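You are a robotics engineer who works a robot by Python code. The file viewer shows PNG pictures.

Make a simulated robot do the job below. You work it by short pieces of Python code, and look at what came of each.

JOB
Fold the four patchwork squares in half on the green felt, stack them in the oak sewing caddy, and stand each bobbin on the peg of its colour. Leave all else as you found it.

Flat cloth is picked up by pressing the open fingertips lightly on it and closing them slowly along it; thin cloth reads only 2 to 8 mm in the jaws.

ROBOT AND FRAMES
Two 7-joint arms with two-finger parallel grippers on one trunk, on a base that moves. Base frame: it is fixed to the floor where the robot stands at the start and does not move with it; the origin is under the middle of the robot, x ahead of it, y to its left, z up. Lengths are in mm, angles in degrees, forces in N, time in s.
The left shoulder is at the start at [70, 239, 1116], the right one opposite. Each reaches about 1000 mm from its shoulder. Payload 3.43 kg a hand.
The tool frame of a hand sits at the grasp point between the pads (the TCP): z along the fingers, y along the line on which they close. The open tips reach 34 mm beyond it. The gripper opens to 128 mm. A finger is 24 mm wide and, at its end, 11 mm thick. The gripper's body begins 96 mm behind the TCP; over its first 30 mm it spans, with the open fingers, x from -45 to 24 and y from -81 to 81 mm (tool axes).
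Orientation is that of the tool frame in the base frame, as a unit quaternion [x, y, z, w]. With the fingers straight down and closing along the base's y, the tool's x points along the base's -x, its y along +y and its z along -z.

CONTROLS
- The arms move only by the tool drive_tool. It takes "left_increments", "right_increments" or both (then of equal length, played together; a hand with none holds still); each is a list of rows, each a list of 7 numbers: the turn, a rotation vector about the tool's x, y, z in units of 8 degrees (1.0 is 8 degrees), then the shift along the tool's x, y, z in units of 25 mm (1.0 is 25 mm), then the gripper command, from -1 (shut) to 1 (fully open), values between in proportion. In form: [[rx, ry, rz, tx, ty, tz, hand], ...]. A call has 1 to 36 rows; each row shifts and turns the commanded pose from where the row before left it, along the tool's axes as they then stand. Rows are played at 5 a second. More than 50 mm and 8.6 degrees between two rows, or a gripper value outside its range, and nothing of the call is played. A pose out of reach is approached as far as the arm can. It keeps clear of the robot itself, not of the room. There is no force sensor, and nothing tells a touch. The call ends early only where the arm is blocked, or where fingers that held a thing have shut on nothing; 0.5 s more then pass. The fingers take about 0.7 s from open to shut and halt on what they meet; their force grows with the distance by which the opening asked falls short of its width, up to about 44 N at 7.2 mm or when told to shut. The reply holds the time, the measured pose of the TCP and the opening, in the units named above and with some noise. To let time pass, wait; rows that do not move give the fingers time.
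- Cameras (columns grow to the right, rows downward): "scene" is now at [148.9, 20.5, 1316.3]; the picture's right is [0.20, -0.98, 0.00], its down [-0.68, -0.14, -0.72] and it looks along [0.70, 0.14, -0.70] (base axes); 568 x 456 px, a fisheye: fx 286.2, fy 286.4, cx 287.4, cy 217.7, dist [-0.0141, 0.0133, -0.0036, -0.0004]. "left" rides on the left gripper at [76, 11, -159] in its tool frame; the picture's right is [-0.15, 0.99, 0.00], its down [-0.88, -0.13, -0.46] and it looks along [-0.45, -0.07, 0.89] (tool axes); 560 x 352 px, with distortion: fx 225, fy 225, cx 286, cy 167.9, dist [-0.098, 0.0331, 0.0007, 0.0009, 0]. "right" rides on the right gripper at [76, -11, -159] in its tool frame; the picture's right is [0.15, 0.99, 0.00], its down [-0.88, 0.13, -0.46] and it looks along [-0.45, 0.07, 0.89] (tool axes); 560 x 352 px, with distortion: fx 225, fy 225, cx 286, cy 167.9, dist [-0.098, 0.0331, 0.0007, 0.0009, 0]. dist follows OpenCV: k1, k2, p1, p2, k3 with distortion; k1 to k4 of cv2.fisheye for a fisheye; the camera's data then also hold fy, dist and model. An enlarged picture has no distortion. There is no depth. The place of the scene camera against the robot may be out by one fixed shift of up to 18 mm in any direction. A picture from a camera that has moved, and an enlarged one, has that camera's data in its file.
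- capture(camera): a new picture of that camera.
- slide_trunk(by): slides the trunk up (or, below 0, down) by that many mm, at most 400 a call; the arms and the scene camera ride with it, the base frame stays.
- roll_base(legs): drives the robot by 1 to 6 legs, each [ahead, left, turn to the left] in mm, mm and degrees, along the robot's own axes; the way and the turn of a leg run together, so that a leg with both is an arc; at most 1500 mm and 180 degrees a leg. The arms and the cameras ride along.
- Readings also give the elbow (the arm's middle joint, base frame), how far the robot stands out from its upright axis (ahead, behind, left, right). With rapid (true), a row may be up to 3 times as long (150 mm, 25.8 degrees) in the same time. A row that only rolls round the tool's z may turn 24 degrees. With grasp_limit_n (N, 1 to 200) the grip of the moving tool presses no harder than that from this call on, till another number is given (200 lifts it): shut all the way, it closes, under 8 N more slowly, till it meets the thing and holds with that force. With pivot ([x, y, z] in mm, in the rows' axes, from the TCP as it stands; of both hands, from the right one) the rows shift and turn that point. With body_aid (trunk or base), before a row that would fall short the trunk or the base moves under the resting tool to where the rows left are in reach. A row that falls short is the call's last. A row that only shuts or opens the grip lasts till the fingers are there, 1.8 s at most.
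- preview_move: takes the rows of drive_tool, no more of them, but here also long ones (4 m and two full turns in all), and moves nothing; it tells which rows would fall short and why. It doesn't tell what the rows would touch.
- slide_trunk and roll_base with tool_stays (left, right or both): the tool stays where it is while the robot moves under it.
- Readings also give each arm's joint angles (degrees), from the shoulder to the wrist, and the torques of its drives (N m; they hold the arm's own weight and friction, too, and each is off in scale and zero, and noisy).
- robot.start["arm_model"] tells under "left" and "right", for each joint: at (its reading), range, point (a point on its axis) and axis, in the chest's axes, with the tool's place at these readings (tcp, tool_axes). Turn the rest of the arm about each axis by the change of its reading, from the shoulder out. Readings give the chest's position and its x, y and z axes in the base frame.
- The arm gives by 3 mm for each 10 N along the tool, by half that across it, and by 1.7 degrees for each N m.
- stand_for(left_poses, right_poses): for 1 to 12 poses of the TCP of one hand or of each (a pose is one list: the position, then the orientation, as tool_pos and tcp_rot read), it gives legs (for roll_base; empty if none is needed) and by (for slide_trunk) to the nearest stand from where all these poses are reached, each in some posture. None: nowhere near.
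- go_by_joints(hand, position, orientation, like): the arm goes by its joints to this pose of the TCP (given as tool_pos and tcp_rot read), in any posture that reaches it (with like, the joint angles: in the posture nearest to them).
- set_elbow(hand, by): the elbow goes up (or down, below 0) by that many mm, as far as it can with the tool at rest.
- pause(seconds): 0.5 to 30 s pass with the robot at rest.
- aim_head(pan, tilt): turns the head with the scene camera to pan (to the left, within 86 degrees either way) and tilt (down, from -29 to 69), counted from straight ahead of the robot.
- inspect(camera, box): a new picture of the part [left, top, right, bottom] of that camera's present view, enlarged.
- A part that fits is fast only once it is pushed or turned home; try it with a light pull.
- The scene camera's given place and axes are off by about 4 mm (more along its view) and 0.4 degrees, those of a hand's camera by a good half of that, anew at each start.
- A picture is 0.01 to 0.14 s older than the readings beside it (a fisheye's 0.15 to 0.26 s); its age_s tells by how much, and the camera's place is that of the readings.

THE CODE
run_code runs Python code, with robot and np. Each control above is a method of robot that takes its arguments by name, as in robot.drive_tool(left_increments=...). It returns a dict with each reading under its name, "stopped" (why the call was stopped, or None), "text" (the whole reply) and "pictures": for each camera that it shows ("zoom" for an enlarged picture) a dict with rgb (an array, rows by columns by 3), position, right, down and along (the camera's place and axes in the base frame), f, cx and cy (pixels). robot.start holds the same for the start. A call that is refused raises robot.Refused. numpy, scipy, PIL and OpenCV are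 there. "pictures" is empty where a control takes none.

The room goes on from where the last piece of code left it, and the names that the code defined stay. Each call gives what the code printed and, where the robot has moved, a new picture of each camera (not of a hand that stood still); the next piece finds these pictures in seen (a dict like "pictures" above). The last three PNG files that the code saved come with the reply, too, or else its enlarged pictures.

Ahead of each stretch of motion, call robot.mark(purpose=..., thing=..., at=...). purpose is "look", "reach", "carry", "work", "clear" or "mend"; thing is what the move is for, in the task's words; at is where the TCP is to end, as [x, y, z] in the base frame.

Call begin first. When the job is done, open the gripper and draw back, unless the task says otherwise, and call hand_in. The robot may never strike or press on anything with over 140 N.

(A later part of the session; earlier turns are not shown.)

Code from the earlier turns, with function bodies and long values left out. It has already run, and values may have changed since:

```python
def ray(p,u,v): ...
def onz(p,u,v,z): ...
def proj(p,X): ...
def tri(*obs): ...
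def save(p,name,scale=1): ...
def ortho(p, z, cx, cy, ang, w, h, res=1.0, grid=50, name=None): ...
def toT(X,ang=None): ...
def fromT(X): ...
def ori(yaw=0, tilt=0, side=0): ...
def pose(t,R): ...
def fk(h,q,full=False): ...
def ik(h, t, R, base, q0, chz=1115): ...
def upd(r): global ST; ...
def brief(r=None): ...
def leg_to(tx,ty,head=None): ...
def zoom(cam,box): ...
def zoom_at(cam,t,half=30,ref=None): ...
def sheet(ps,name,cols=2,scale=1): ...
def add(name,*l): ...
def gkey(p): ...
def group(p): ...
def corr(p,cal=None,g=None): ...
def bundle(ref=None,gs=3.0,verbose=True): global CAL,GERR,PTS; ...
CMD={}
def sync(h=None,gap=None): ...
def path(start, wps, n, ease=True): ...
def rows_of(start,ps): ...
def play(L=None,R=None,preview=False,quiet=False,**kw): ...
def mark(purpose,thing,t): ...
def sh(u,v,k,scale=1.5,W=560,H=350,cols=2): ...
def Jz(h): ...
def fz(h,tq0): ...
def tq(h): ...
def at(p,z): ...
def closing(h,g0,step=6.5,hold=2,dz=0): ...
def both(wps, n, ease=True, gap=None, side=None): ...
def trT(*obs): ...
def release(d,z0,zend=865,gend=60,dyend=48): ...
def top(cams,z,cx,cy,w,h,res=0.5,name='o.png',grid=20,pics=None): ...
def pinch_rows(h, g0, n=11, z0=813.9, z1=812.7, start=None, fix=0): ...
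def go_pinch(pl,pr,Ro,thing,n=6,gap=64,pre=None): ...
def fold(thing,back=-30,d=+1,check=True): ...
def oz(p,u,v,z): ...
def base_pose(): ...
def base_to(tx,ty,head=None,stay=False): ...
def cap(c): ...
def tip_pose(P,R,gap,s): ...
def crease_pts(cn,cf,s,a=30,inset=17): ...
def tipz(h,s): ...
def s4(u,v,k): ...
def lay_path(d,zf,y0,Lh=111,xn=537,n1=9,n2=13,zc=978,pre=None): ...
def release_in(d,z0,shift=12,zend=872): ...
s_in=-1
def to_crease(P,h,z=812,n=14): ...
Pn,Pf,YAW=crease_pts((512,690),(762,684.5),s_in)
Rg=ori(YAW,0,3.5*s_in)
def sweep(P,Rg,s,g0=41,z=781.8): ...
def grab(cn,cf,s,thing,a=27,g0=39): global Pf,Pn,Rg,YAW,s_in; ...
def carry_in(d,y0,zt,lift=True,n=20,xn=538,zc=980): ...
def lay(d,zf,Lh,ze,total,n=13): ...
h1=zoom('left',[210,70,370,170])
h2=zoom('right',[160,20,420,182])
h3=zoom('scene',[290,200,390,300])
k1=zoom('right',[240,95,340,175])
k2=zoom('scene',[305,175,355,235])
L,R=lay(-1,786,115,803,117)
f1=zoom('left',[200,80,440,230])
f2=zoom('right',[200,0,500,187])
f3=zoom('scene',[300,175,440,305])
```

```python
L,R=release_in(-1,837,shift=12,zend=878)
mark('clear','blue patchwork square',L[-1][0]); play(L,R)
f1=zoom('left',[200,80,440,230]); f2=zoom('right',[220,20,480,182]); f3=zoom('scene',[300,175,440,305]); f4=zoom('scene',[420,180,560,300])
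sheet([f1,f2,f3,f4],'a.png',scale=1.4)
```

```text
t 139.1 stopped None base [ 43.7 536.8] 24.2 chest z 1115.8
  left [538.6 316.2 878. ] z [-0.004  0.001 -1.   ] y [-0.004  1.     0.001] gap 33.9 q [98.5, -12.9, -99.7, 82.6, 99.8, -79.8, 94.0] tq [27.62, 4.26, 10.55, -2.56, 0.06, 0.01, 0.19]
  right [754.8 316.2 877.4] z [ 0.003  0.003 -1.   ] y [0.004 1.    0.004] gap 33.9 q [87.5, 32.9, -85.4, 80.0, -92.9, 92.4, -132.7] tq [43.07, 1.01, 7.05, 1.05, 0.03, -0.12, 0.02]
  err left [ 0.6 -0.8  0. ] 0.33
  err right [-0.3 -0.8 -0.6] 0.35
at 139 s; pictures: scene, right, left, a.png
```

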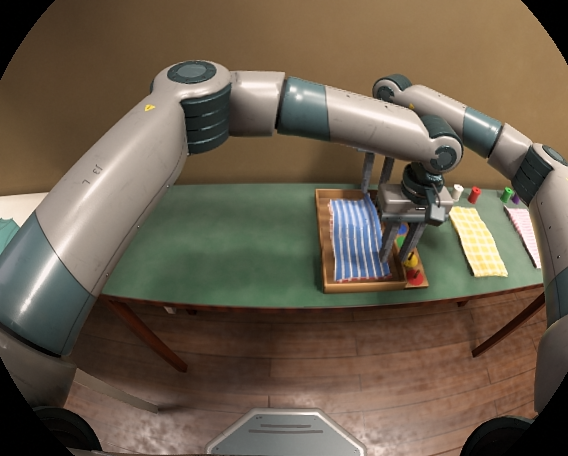

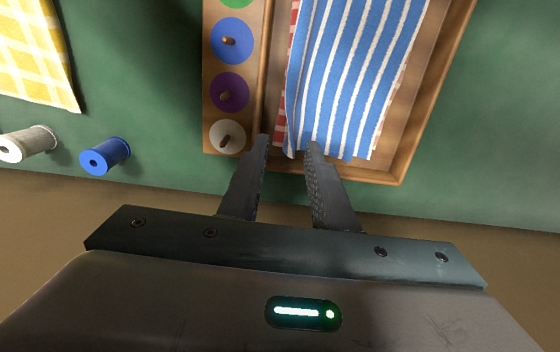

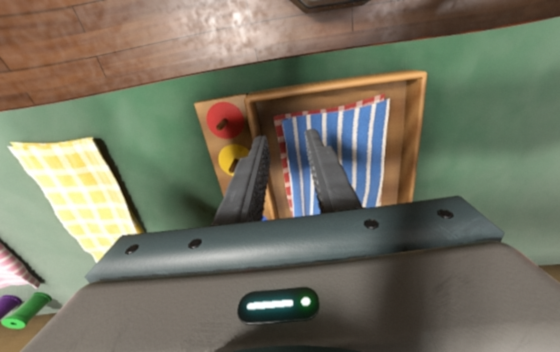

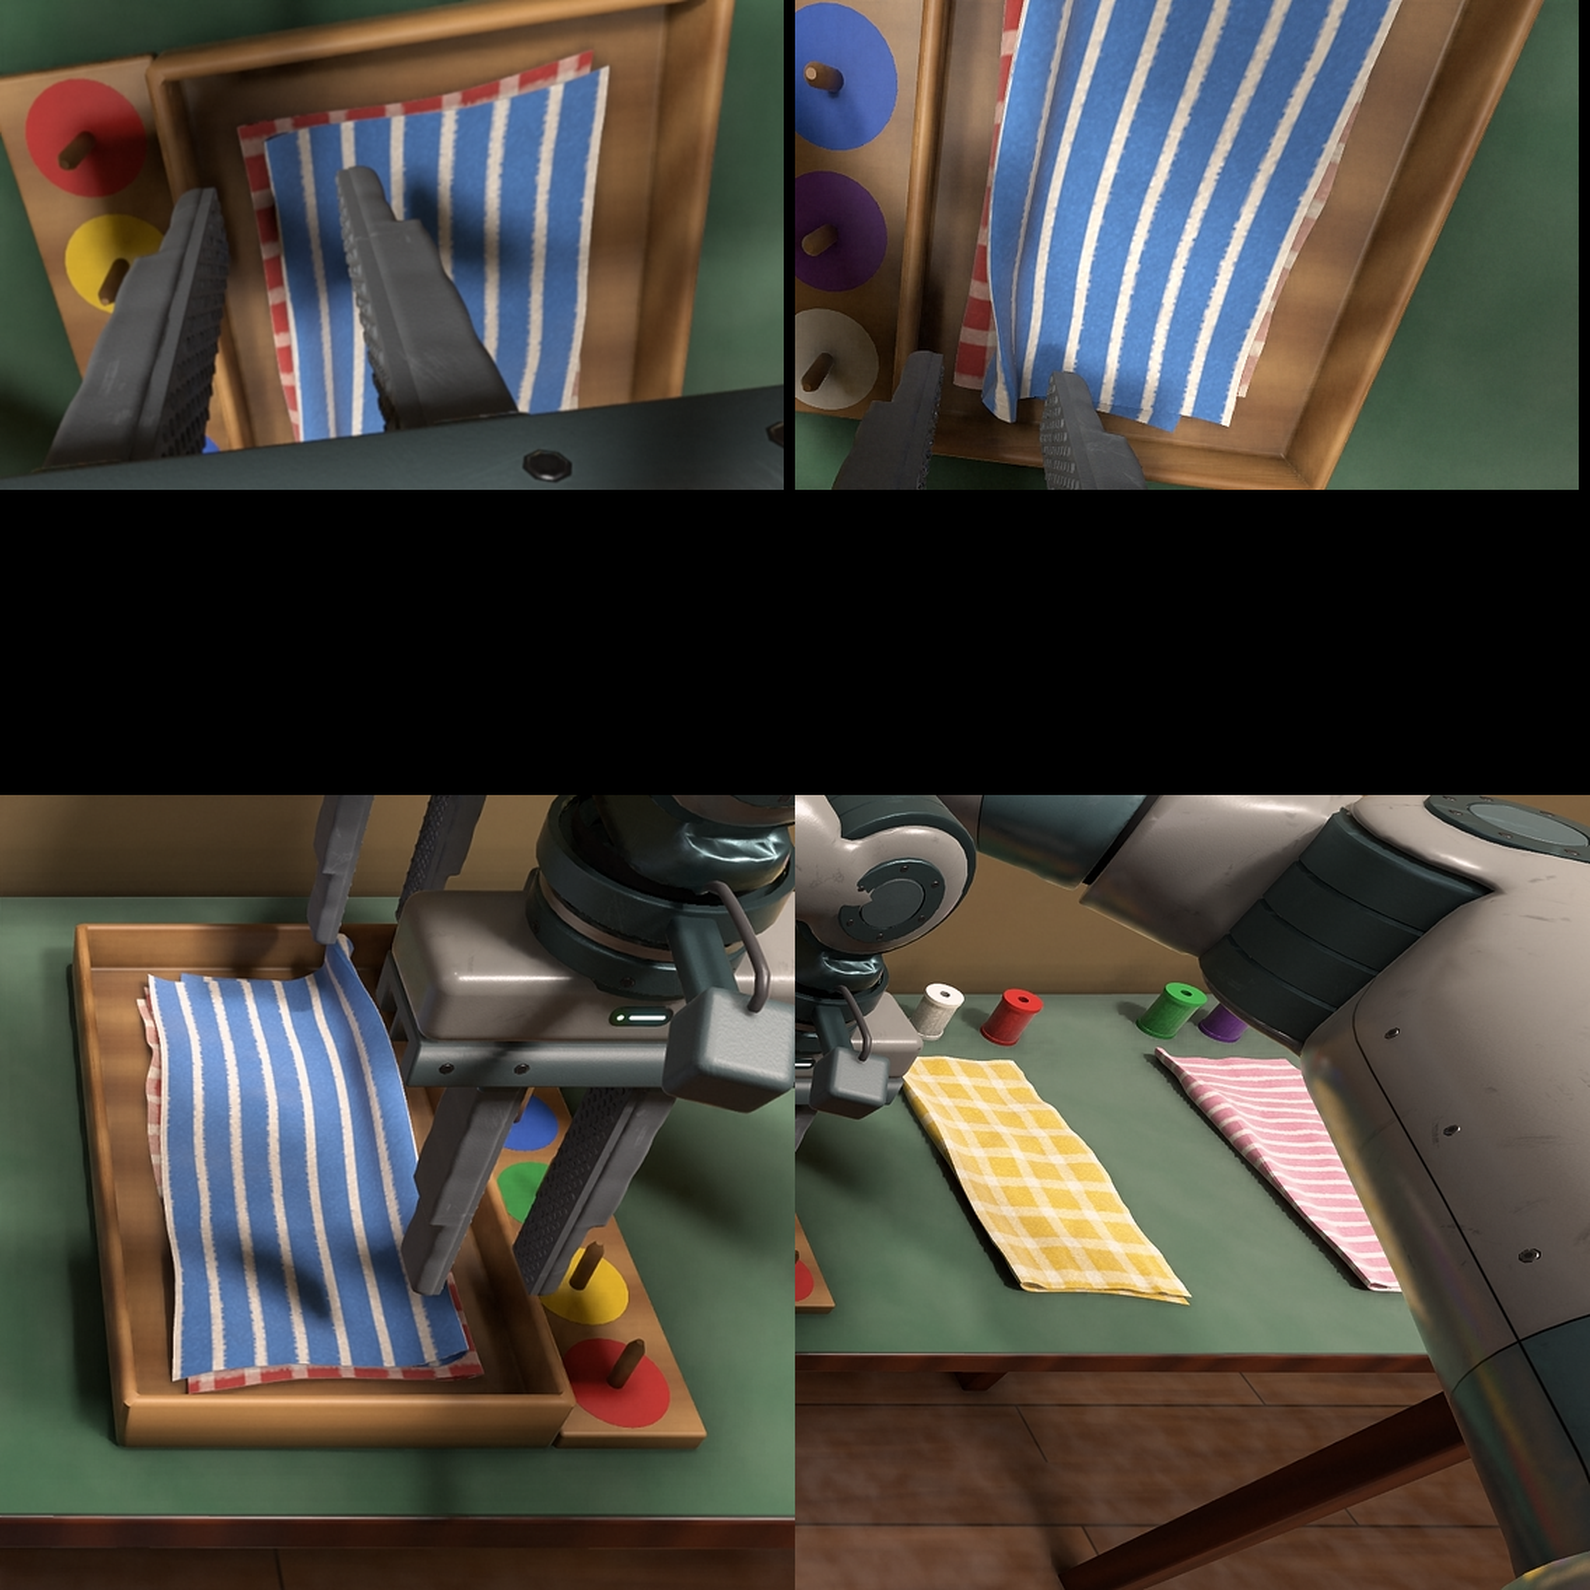

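```python
k1=zoom('right',[265,115,385,180]); k2=zoom('scene',[345,180,385,220]); k3=zoom('scene',[322,188,352,218])
sheet([k1,k2,k3],'a.png',scale=1.4)
print('far top',trT((f2,*s4(1227,427,1)),(f3,*s4(148,974,2))),'far bottom',trT((f2,*s4(1174,432,1)),(f3,*s4(184,974,2))))
print('far crease',trT((f2,*s4(1010,423,1)),(f3,*s4(338,936,2))),'near crease',trT((f1,*s4(265,141,0)),(f3,*s4(469,1350,2))))
```

```text
far top (array([773.3, 421.6, 793.8]), [0.6, 0.6]) far bottom (array([780.3, 401.1, 788.7]), [0.4, 0.4])
far crease (array([769.9, 325.6, 825.1]), [0.9, 0.9]) near crease (array([525.4, 314.6, 805.2]), [0.1, 0.1])
at 139 s; pictures: a.png
```

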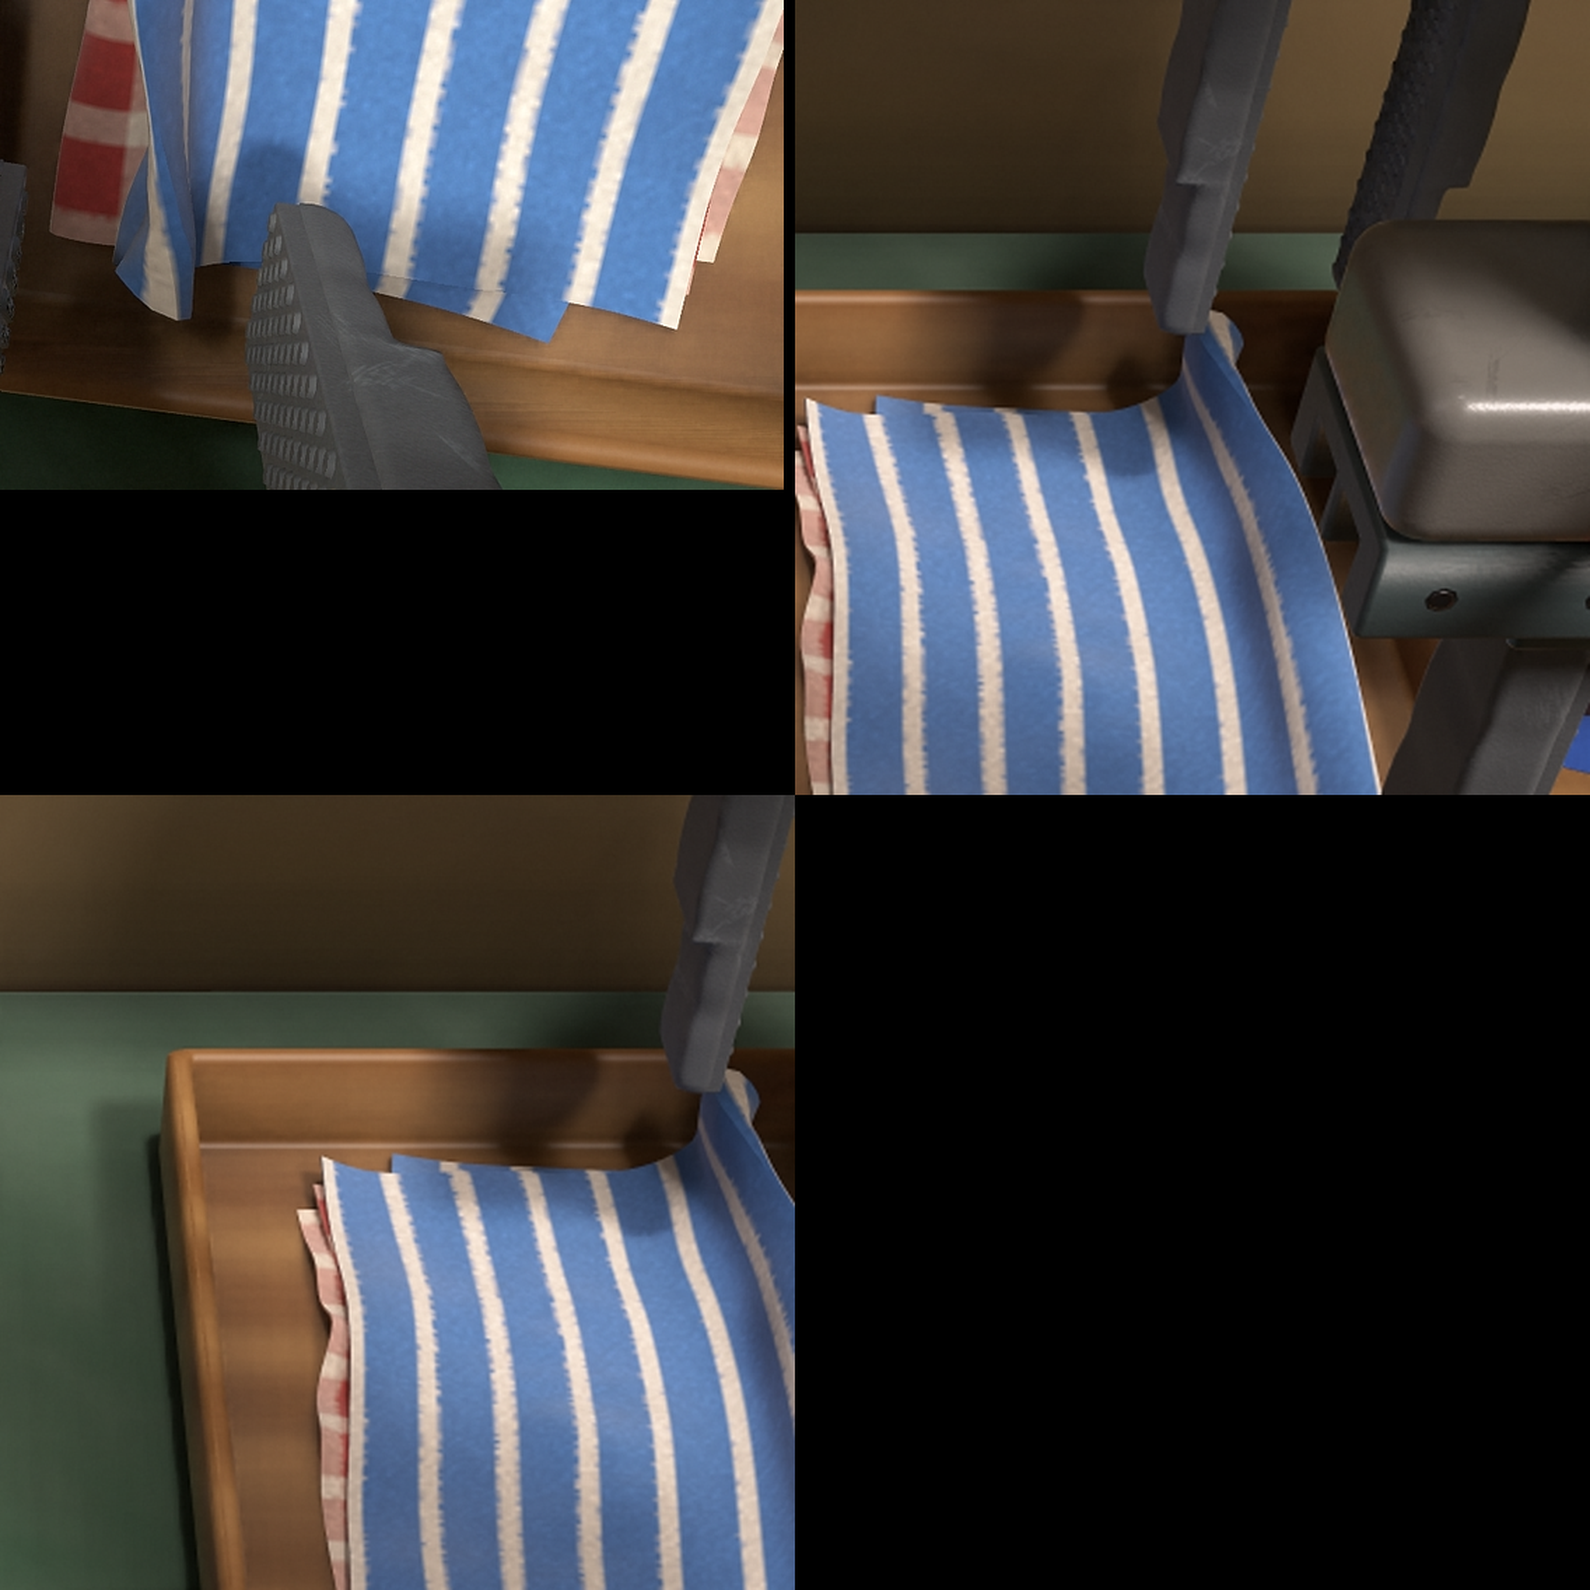

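```python
Rz=ori(0)
R=path(CMD['right'],[([755,340,868],Rz,6),([755,352,848],Rz,0),([755,346,836],Rz,0)],6)
R+=path(R[-1],[([755,325,835],),([755,305,836],)],6)
R+=path(R[-1],[([755,303,850],),([755,308,878],Rz,34)],4)
mark('mend','blue patchwork square',[755,305,836]); play(None,R)
f2=zoom('right',[220,20,480,182]); f3=zoom('scene',[300,175,440,305]); k2=zoom('scene',[325,180,385,225])
sheet([f2,f3,k2],'a.png',scale=1.4)
```

```text
t 142.9 stopped None base [ 43.7 536.8] 24.2 chest z 1115.8
  left [538.6 316.4 878.1] z [-0.002  0.002 -1.   ] y [-0.004  1.     0.002] gap 33.9 q [98.5, -12.9, -99.7, 82.7, 99.8, -79.8, 94.0] tq [27.56, 3.17, 10.42, -2.45, 0.0, -0.03, 0.17]
  right [755.2 307.6 878. ] z [ 0.001  0.004 -1.   ] y [0.004 1.    0.004] gap 33.9 q [87.4, 33.6, -85.1, 79.6, -92.9, 92.8, -133.7] tq [42.59, 1.51, 6.93, 1.2, -0.02, -0.13, 0.07]
  err right [ 0.2 -0.4  0. ] 0.33
at 143 s; pictures: scene, right, a.png
```

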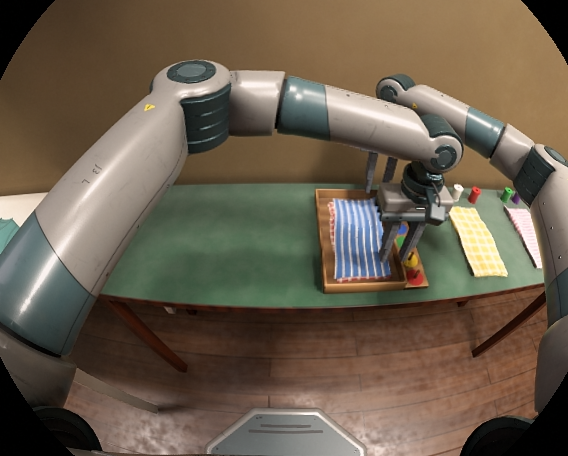

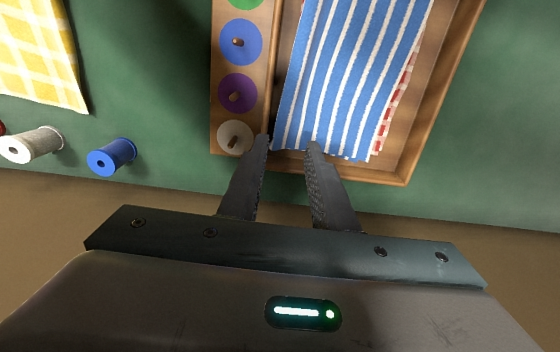

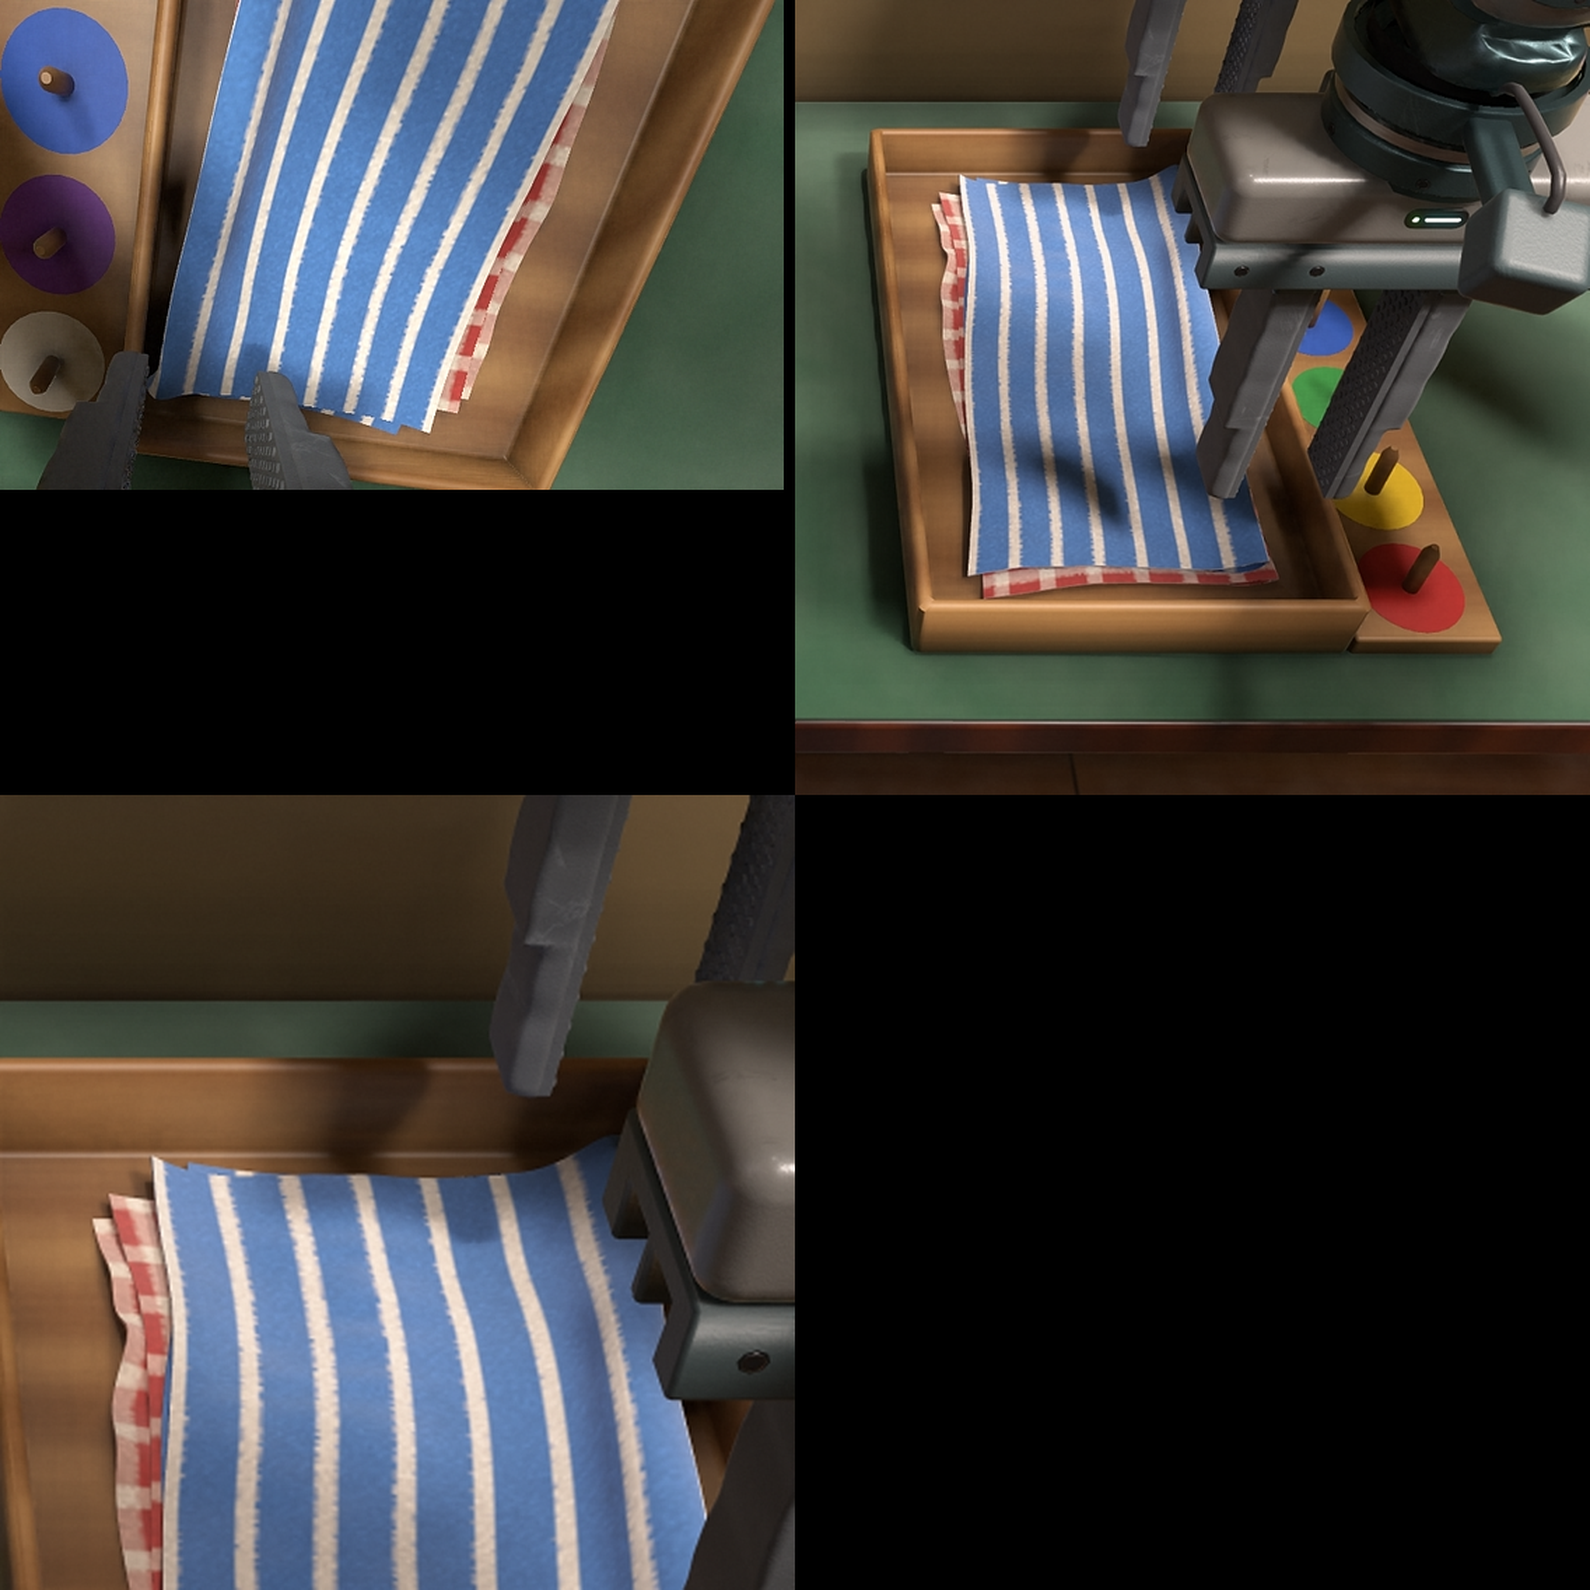

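```python
mark('reach','yellow patchwork square',[527,78,878])
r=base_to(45,300)
top(['left','right'],789,640,30,240,320,res=0.4)
k1=zoom('scene',[205,180,325,300]); k2=zoom('left',[370,60,560,200]); k3=zoom('right',[380,0,560,200])
sheet([k1,k2,k3],'a.png',scale=1.4)
```

```text
t 144.5 stopped None base [ 49.1 308.4] 24.0 chest z 1115.8
  left [538.8  82.7 877.8] z [-0.001  0.004 -1.   ] y [0.002 1.    0.004] gap 33.9 q [98.6, -12.6, -99.6, 83.1, 99.7, -79.7, 94.1] tq [27.59, 5.44, 10.56, -2.69, 0.03, 0.01, 0.2]
  right [755.3  72.9 877.6] z [-0.001  0.006 -1.   ] y [0.008 1.    0.006] gap 33.9 q [87.5, 33.4, -85.1, 79.6, -92.9, 92.8, -133.6] tq [42.86, -0.77, 6.94, 1.54, -0.02, -0.14, 0.1]
at 145 s; pictures: scene, right, left, o.png, a.png
```

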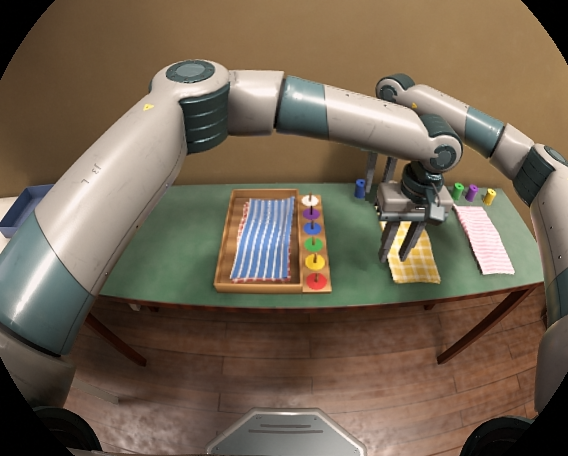

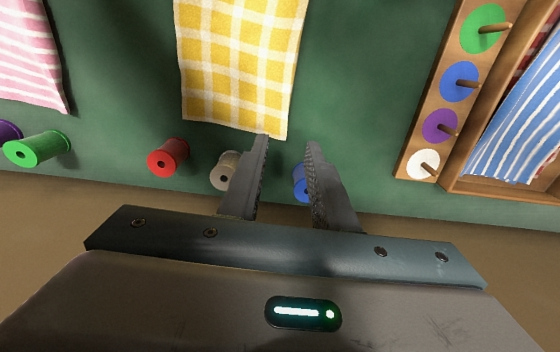

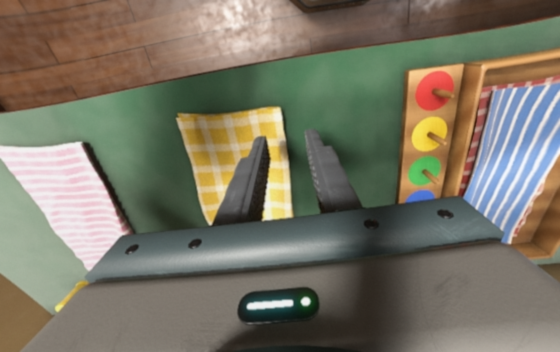

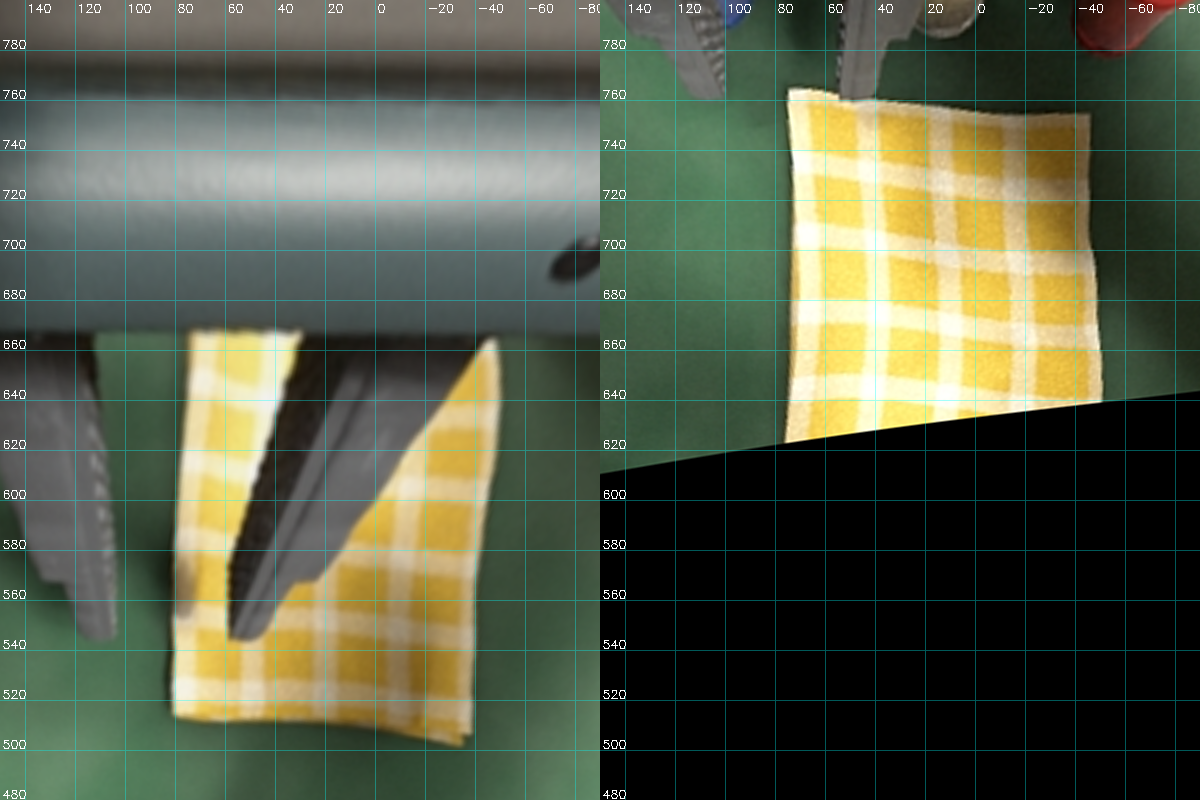

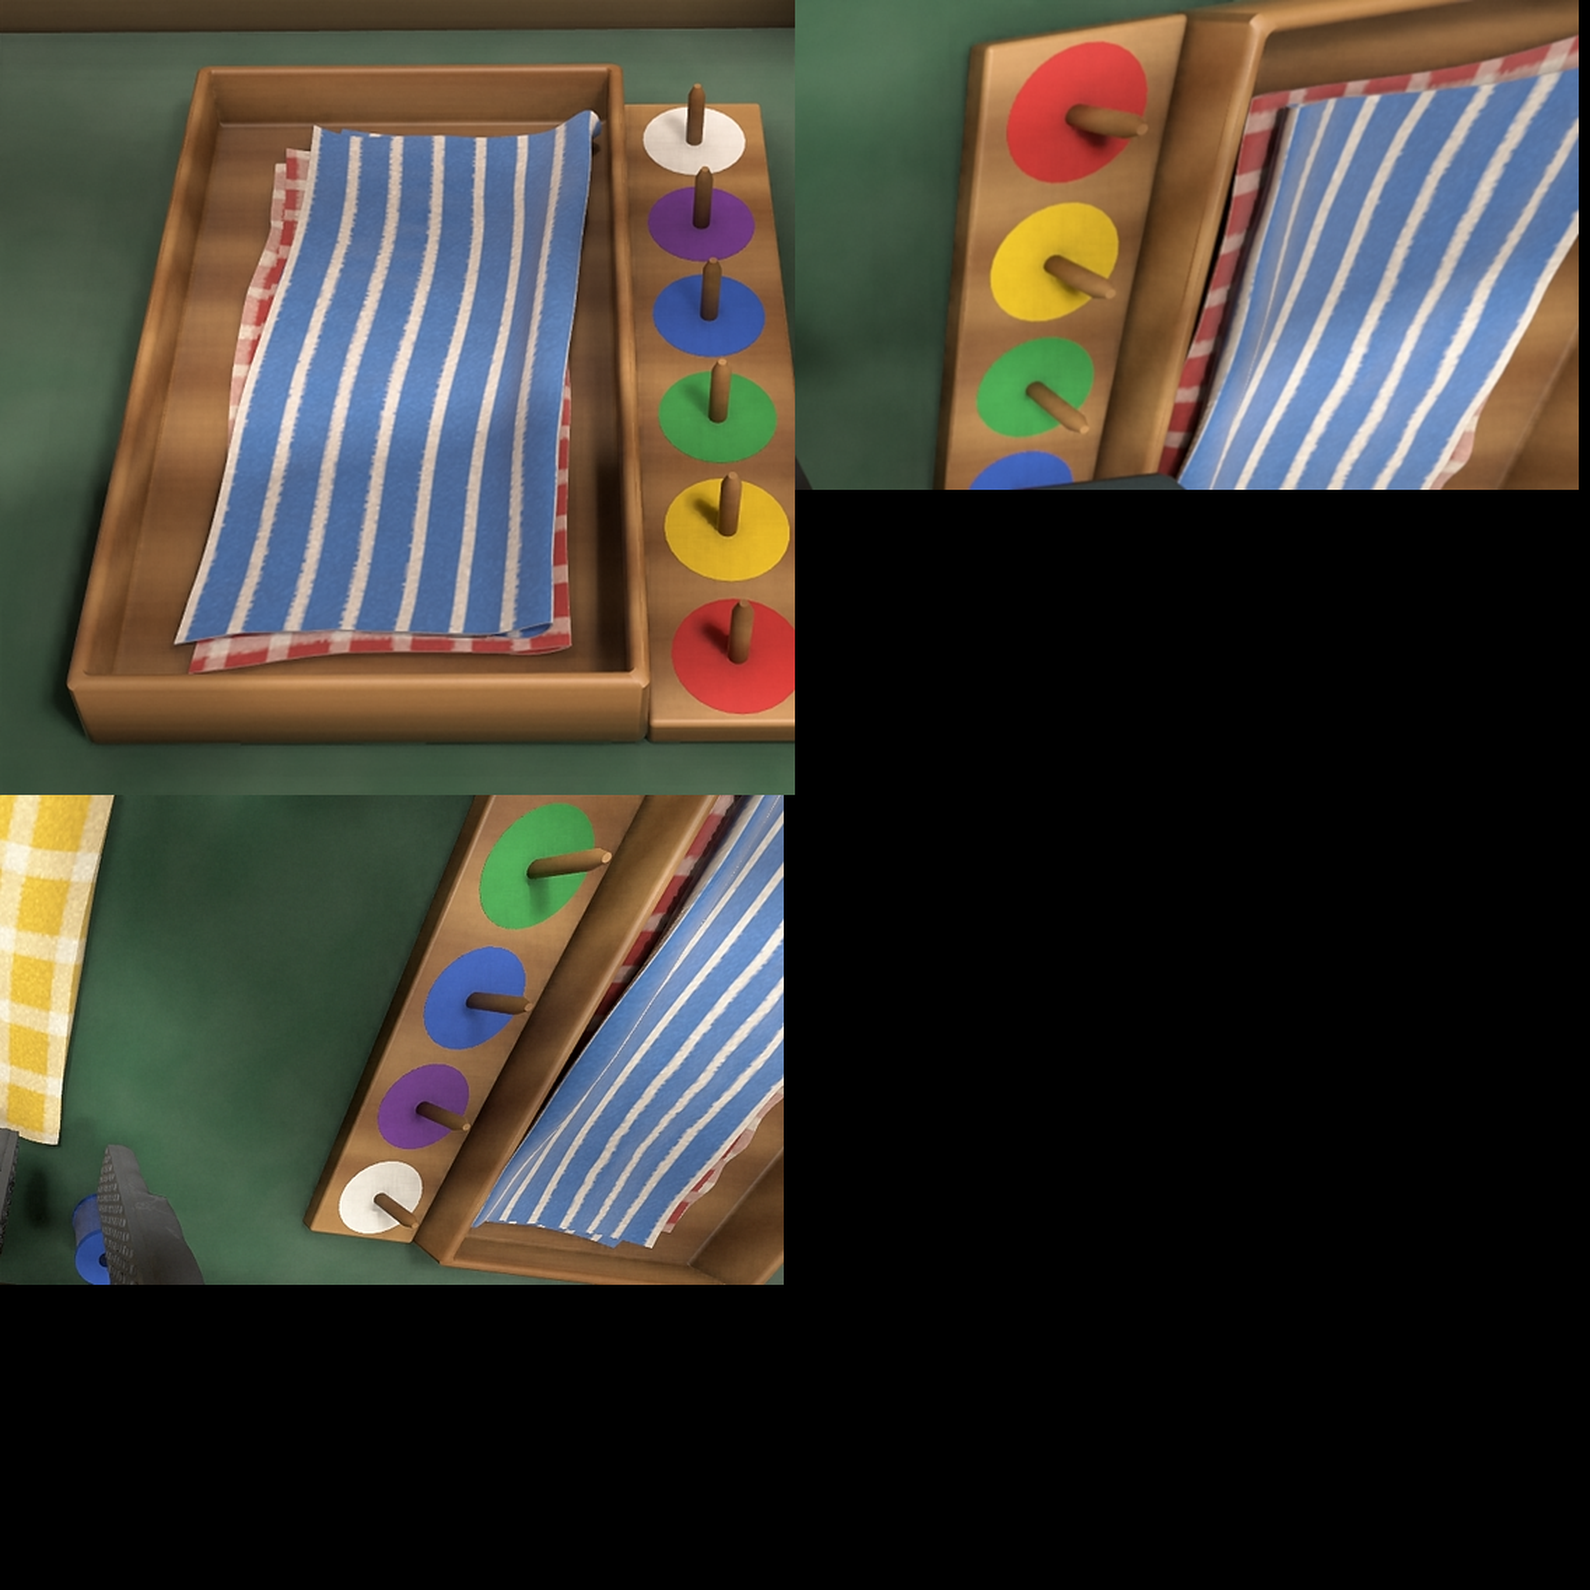

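```python
def sweep(P,Rg,s,g0=41,z=781.4):
    gs=list(np.arange(g0-4,11.9,-4))+[8,0,0,0]; out=[]
    for k,g in enumerate(gs):
        up={len(gs)-2:1.5,len(gs)-1:3.5}.get(k,0)
        t,R,_=tip_pose(at(P,z+up),Rg,max(g-2,5),s); out.append((t,R,float(g)))
    return out
def grab(cn,cf,s,thing,a=30,g0=41,n=5):
    global Pn,Pf,YAW,Rg,s_in
    s_in=s; Pn,Pf,YAW=crease_pts(cn,cf,s,a); Rg=ori(YAW,0,3.5*s)
    sq=[path(CMD[h],[tip_pose(at(P,800),Rg,g0,s),tip_pose(at(P,785.5),Rg,g0,s)],n)+[tip_pose(at(P,782.6),Rg,g0,s),tip_pose(at(P,781.4),Rg,g0,s)] for h,P in (('left',Pn),('right',Pf))]
    mark('reach',thing,sq[0][-1][0]); play(*sq,quiet=True)
    for h in CMD: print(h,'inner',tipz(h,s),'outer',tipz(h,-s))
    play(sweep(Pn,Rg,s,g0),sweep(Pf,Rg,s,g0))
grab((514,81),(764.5,75),-1,'yellow patchwork square',n=6)
f1=zoom('left',[160,100,330,206]); f2=zoom('right',[160,70,360,195])
sheet([f1,f2],'a.png',scale=1.3)
```

```text
left inner [528.3  51.6 782.7] outer [529.2  92.2 780.4]
right inner [745.8  46.7 783.1] outer [746.9  86.6 780.6]
t 150.4 stopped None base [ 49.1 308. ] 24.0 chest z 1115.1
  left [528.1  57.4 819.2] z [-0.002 -0.065 -0.998] y [ 0.022  0.998 -0.065] gap 8.6 q [92.9, -14.8, -102.6, 81.7, 94.3, -73.5, 94.7] tq [27.49, 2.47, 10.62, -1.9, 0.1, 0.15, 0.11]
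  right [745.9  51.8 819.5] z [-0.005 -0.058 -0.998] y [ 0.024  0.998 -0.058] gap 9.0 q [83.6, 34.9, -87.9, 81.0, -97.3, 90.2, -132.5] tq [41.96, 1.85, 7.1, 1.87, -0.08, -0.1, 0.07]
  err left [-0.3  2.1  0.5] 0.26
  err right [0.1 1.8 0.8] 0.25
at 150 s; pictures: scene, right, left, a.png
```

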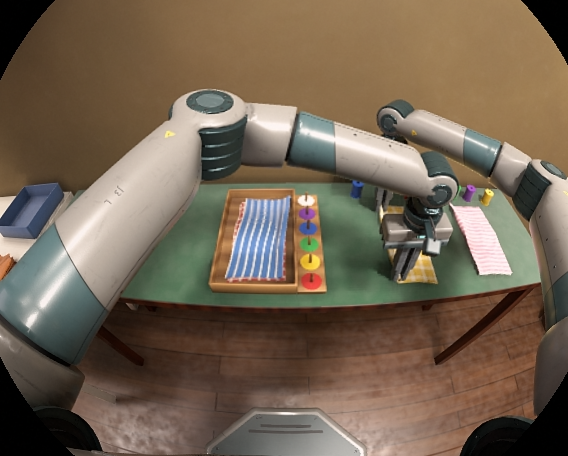

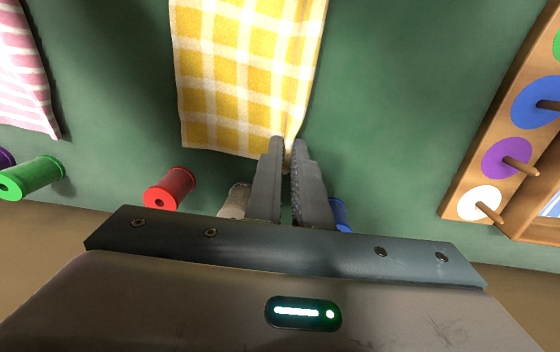

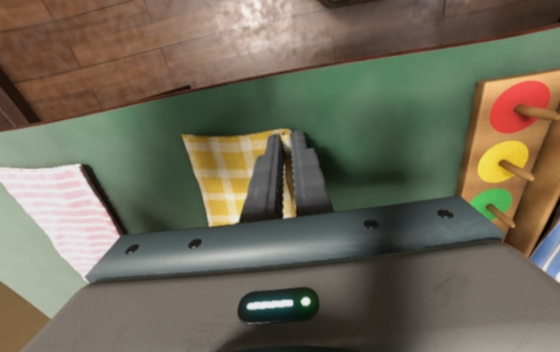

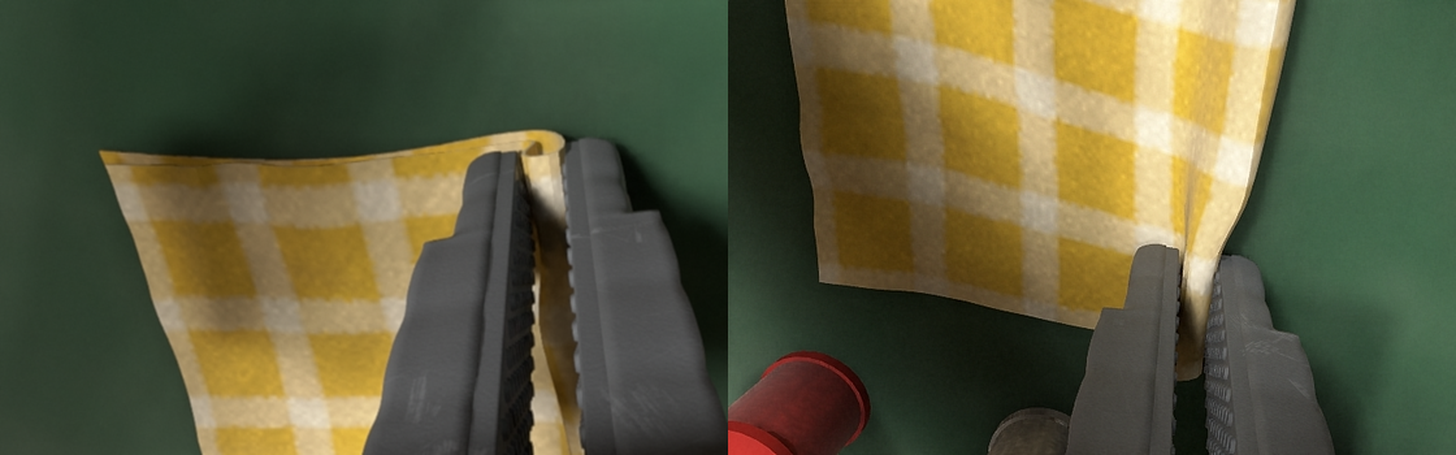

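```python
for h in CMD: CMD[h]=(CMD[h][0]+[0,1.9,0.5],CMD[h][1],0)
L,R=carry_in(+1,297,964,n=20,xn=537.5,zc=984)
print([p[0].round().tolist() for p in L])
mark('carry','yellow patchwork square',[537.5,411,837]); play(L,R)
h1=zoom('left',[210,70,370,170]); h2=zoom('right',[160,20,420,182]); h3=zoom('scene',[240,190,350,300])
sheet([h1,h2,h3],'a.png',scale=1.4)
```

```text
[[528.0, 57.0, 829.0], [528.0, 57.0, 840.0], [528.0, 57.0, 854.0], [529.0, 60.0, 871.0], [529.0, 65.0, 891.0], [530.0, 72.0, 911.0], [531.0, 82.0, 928.0], [531.0, 92.0, 940.0], [533.0, 107.0, 951.0], [534.0, 127.0, 961.0], [535.0, 150.0, 970.0], [536.0, 173.0, 977.0], [537.0, 197.0, 981.0], [537.0, 218.0, 984.0], [538.0, 238.0, 984.0], [538.0, 256.0, 984.0], [538.0, 272.0, 984.0], [538.0, 286.0, 981.0], [538.0, 294.0, 973.0], [538.0, 297.0, 964.0]]
t 155.8 stopped None base [ 49.1 308. ] 24.0 chest z 1114.9
  left [537.4 296.8 963.3] z [ 0.  0. -1.] y [0.002 1.    0.   ] gap 8.6 q [105.6, 16.2, -94.4, 111.6, 103.7, -84.6, 94.2] tq [26.71, 1.7, 9.79, -3.32, -0.06, 0.12, 0.19]
  right [755.4 297.2 963.3] z [ 0.002  0.002 -1.   ] y [-0.002  1.     0.002] gap 9.0 q [94.3, 8.9, -83.0, 66.6, -89.4, 98.4, -122.2] tq [44.5, 1.67, 6.4, 0.77, -0.07, -0.17, 0.06]
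  err left [-0.1 -0.2 -0.7] 0.1
  err right [ 0.3  0.2 -0.7] 0.2
at 156 s; pictures: scene, right, left, a.png
```

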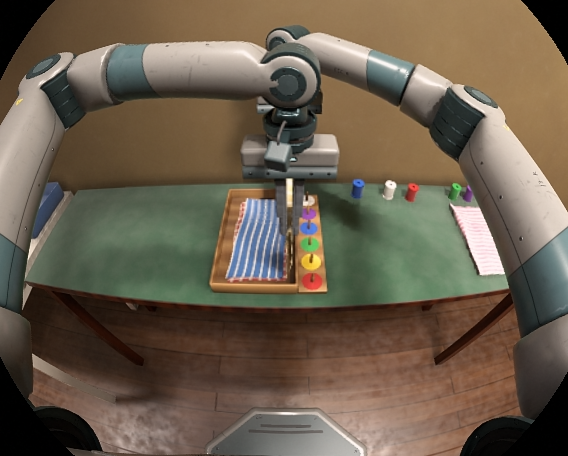

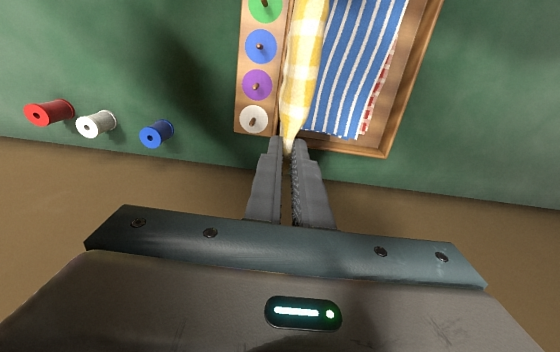

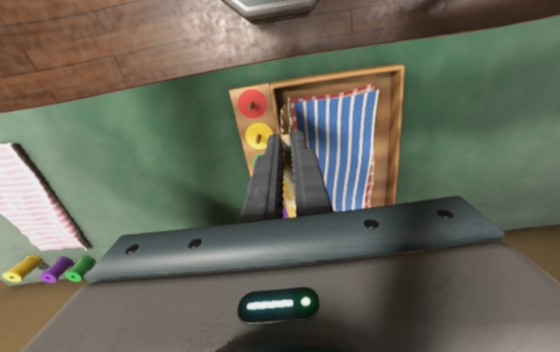

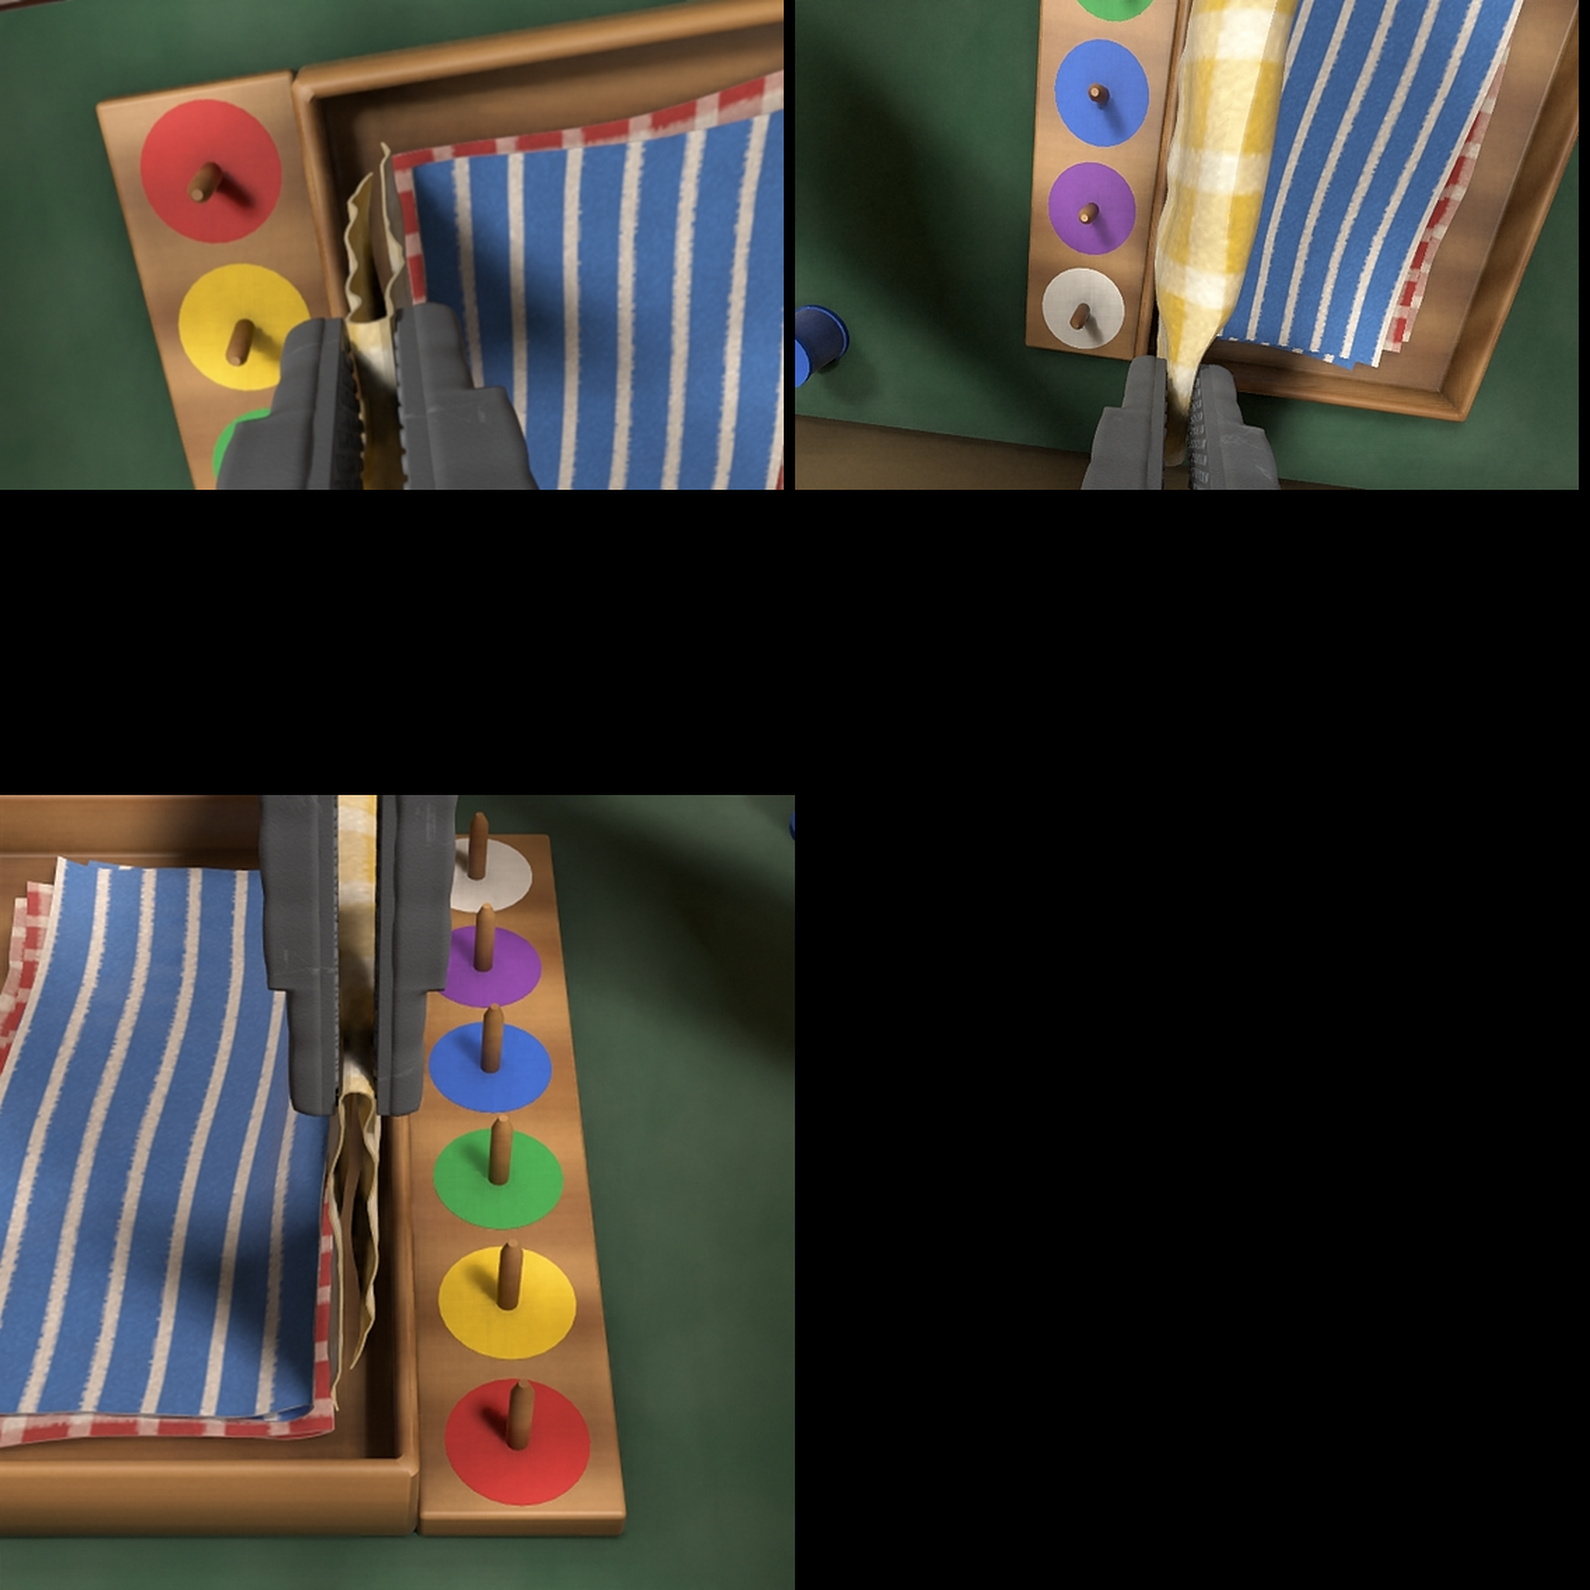

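```python
A=trT((h1,*s4(383,143,0)),(h3,*s4(338,1410,2))); B=trT((h1,*s4(372,171,0)),(h3,*s4(351,1369,2))); print(A,B)
Lh=963.3-34-min(A[0][2],B[0][2]); print(Lh)
if 105<Lh<121:
    L,R=lay(+1,806,Lh,802,Lh+2)
    mark('carry','yellow patchwork square',L[-1][0]); play(L,R)
    f1=zoom('left',[120,80,360,230]); f2=zoom('right',[100,0,400,187]); f3=zoom('scene',[200,180,320,300])
    sheet([f1,f2,f3],'a.png',scale=1.4)
```

```text
(array([514.5, 304.7, 816.2]), [0.5, 0.5]) (array([518.7, 300.9, 830.4]), [0.6, 0.6])
113.09999999999991
t 159.6 stopped None base [ 49.1 308. ] 24.0 chest z 1115.6
  left [537.  412.1 835.2] z [-0.    -0.002 -1.   ] y [ 0.002  1.    -0.002] gap 8.6 q [95.2, 31.3, -103.7, 121.8, 87.7, -78.3, 90.3] tq [26.3, 1.74, 9.81, -1.77, 0.02, 0.05, 0.14]
  right [754.8 412.2 835.4] z [ 0.004  0.001 -1.   ] y [-0.002  1.     0.001] gap 9.0 q [85.5, -6.3, -88.0, 51.0, -95.4, 88.7, -123.0] tq [45.22, 0.76, 5.6, 2.06, 0.0, -0.12, 0.09]
  err left [-0.5 -0.  -0.8] 0.15
  err right [-0.2  0.1 -0.6] 0.29
at 160 s; pictures: scene, right, left, a.png
```

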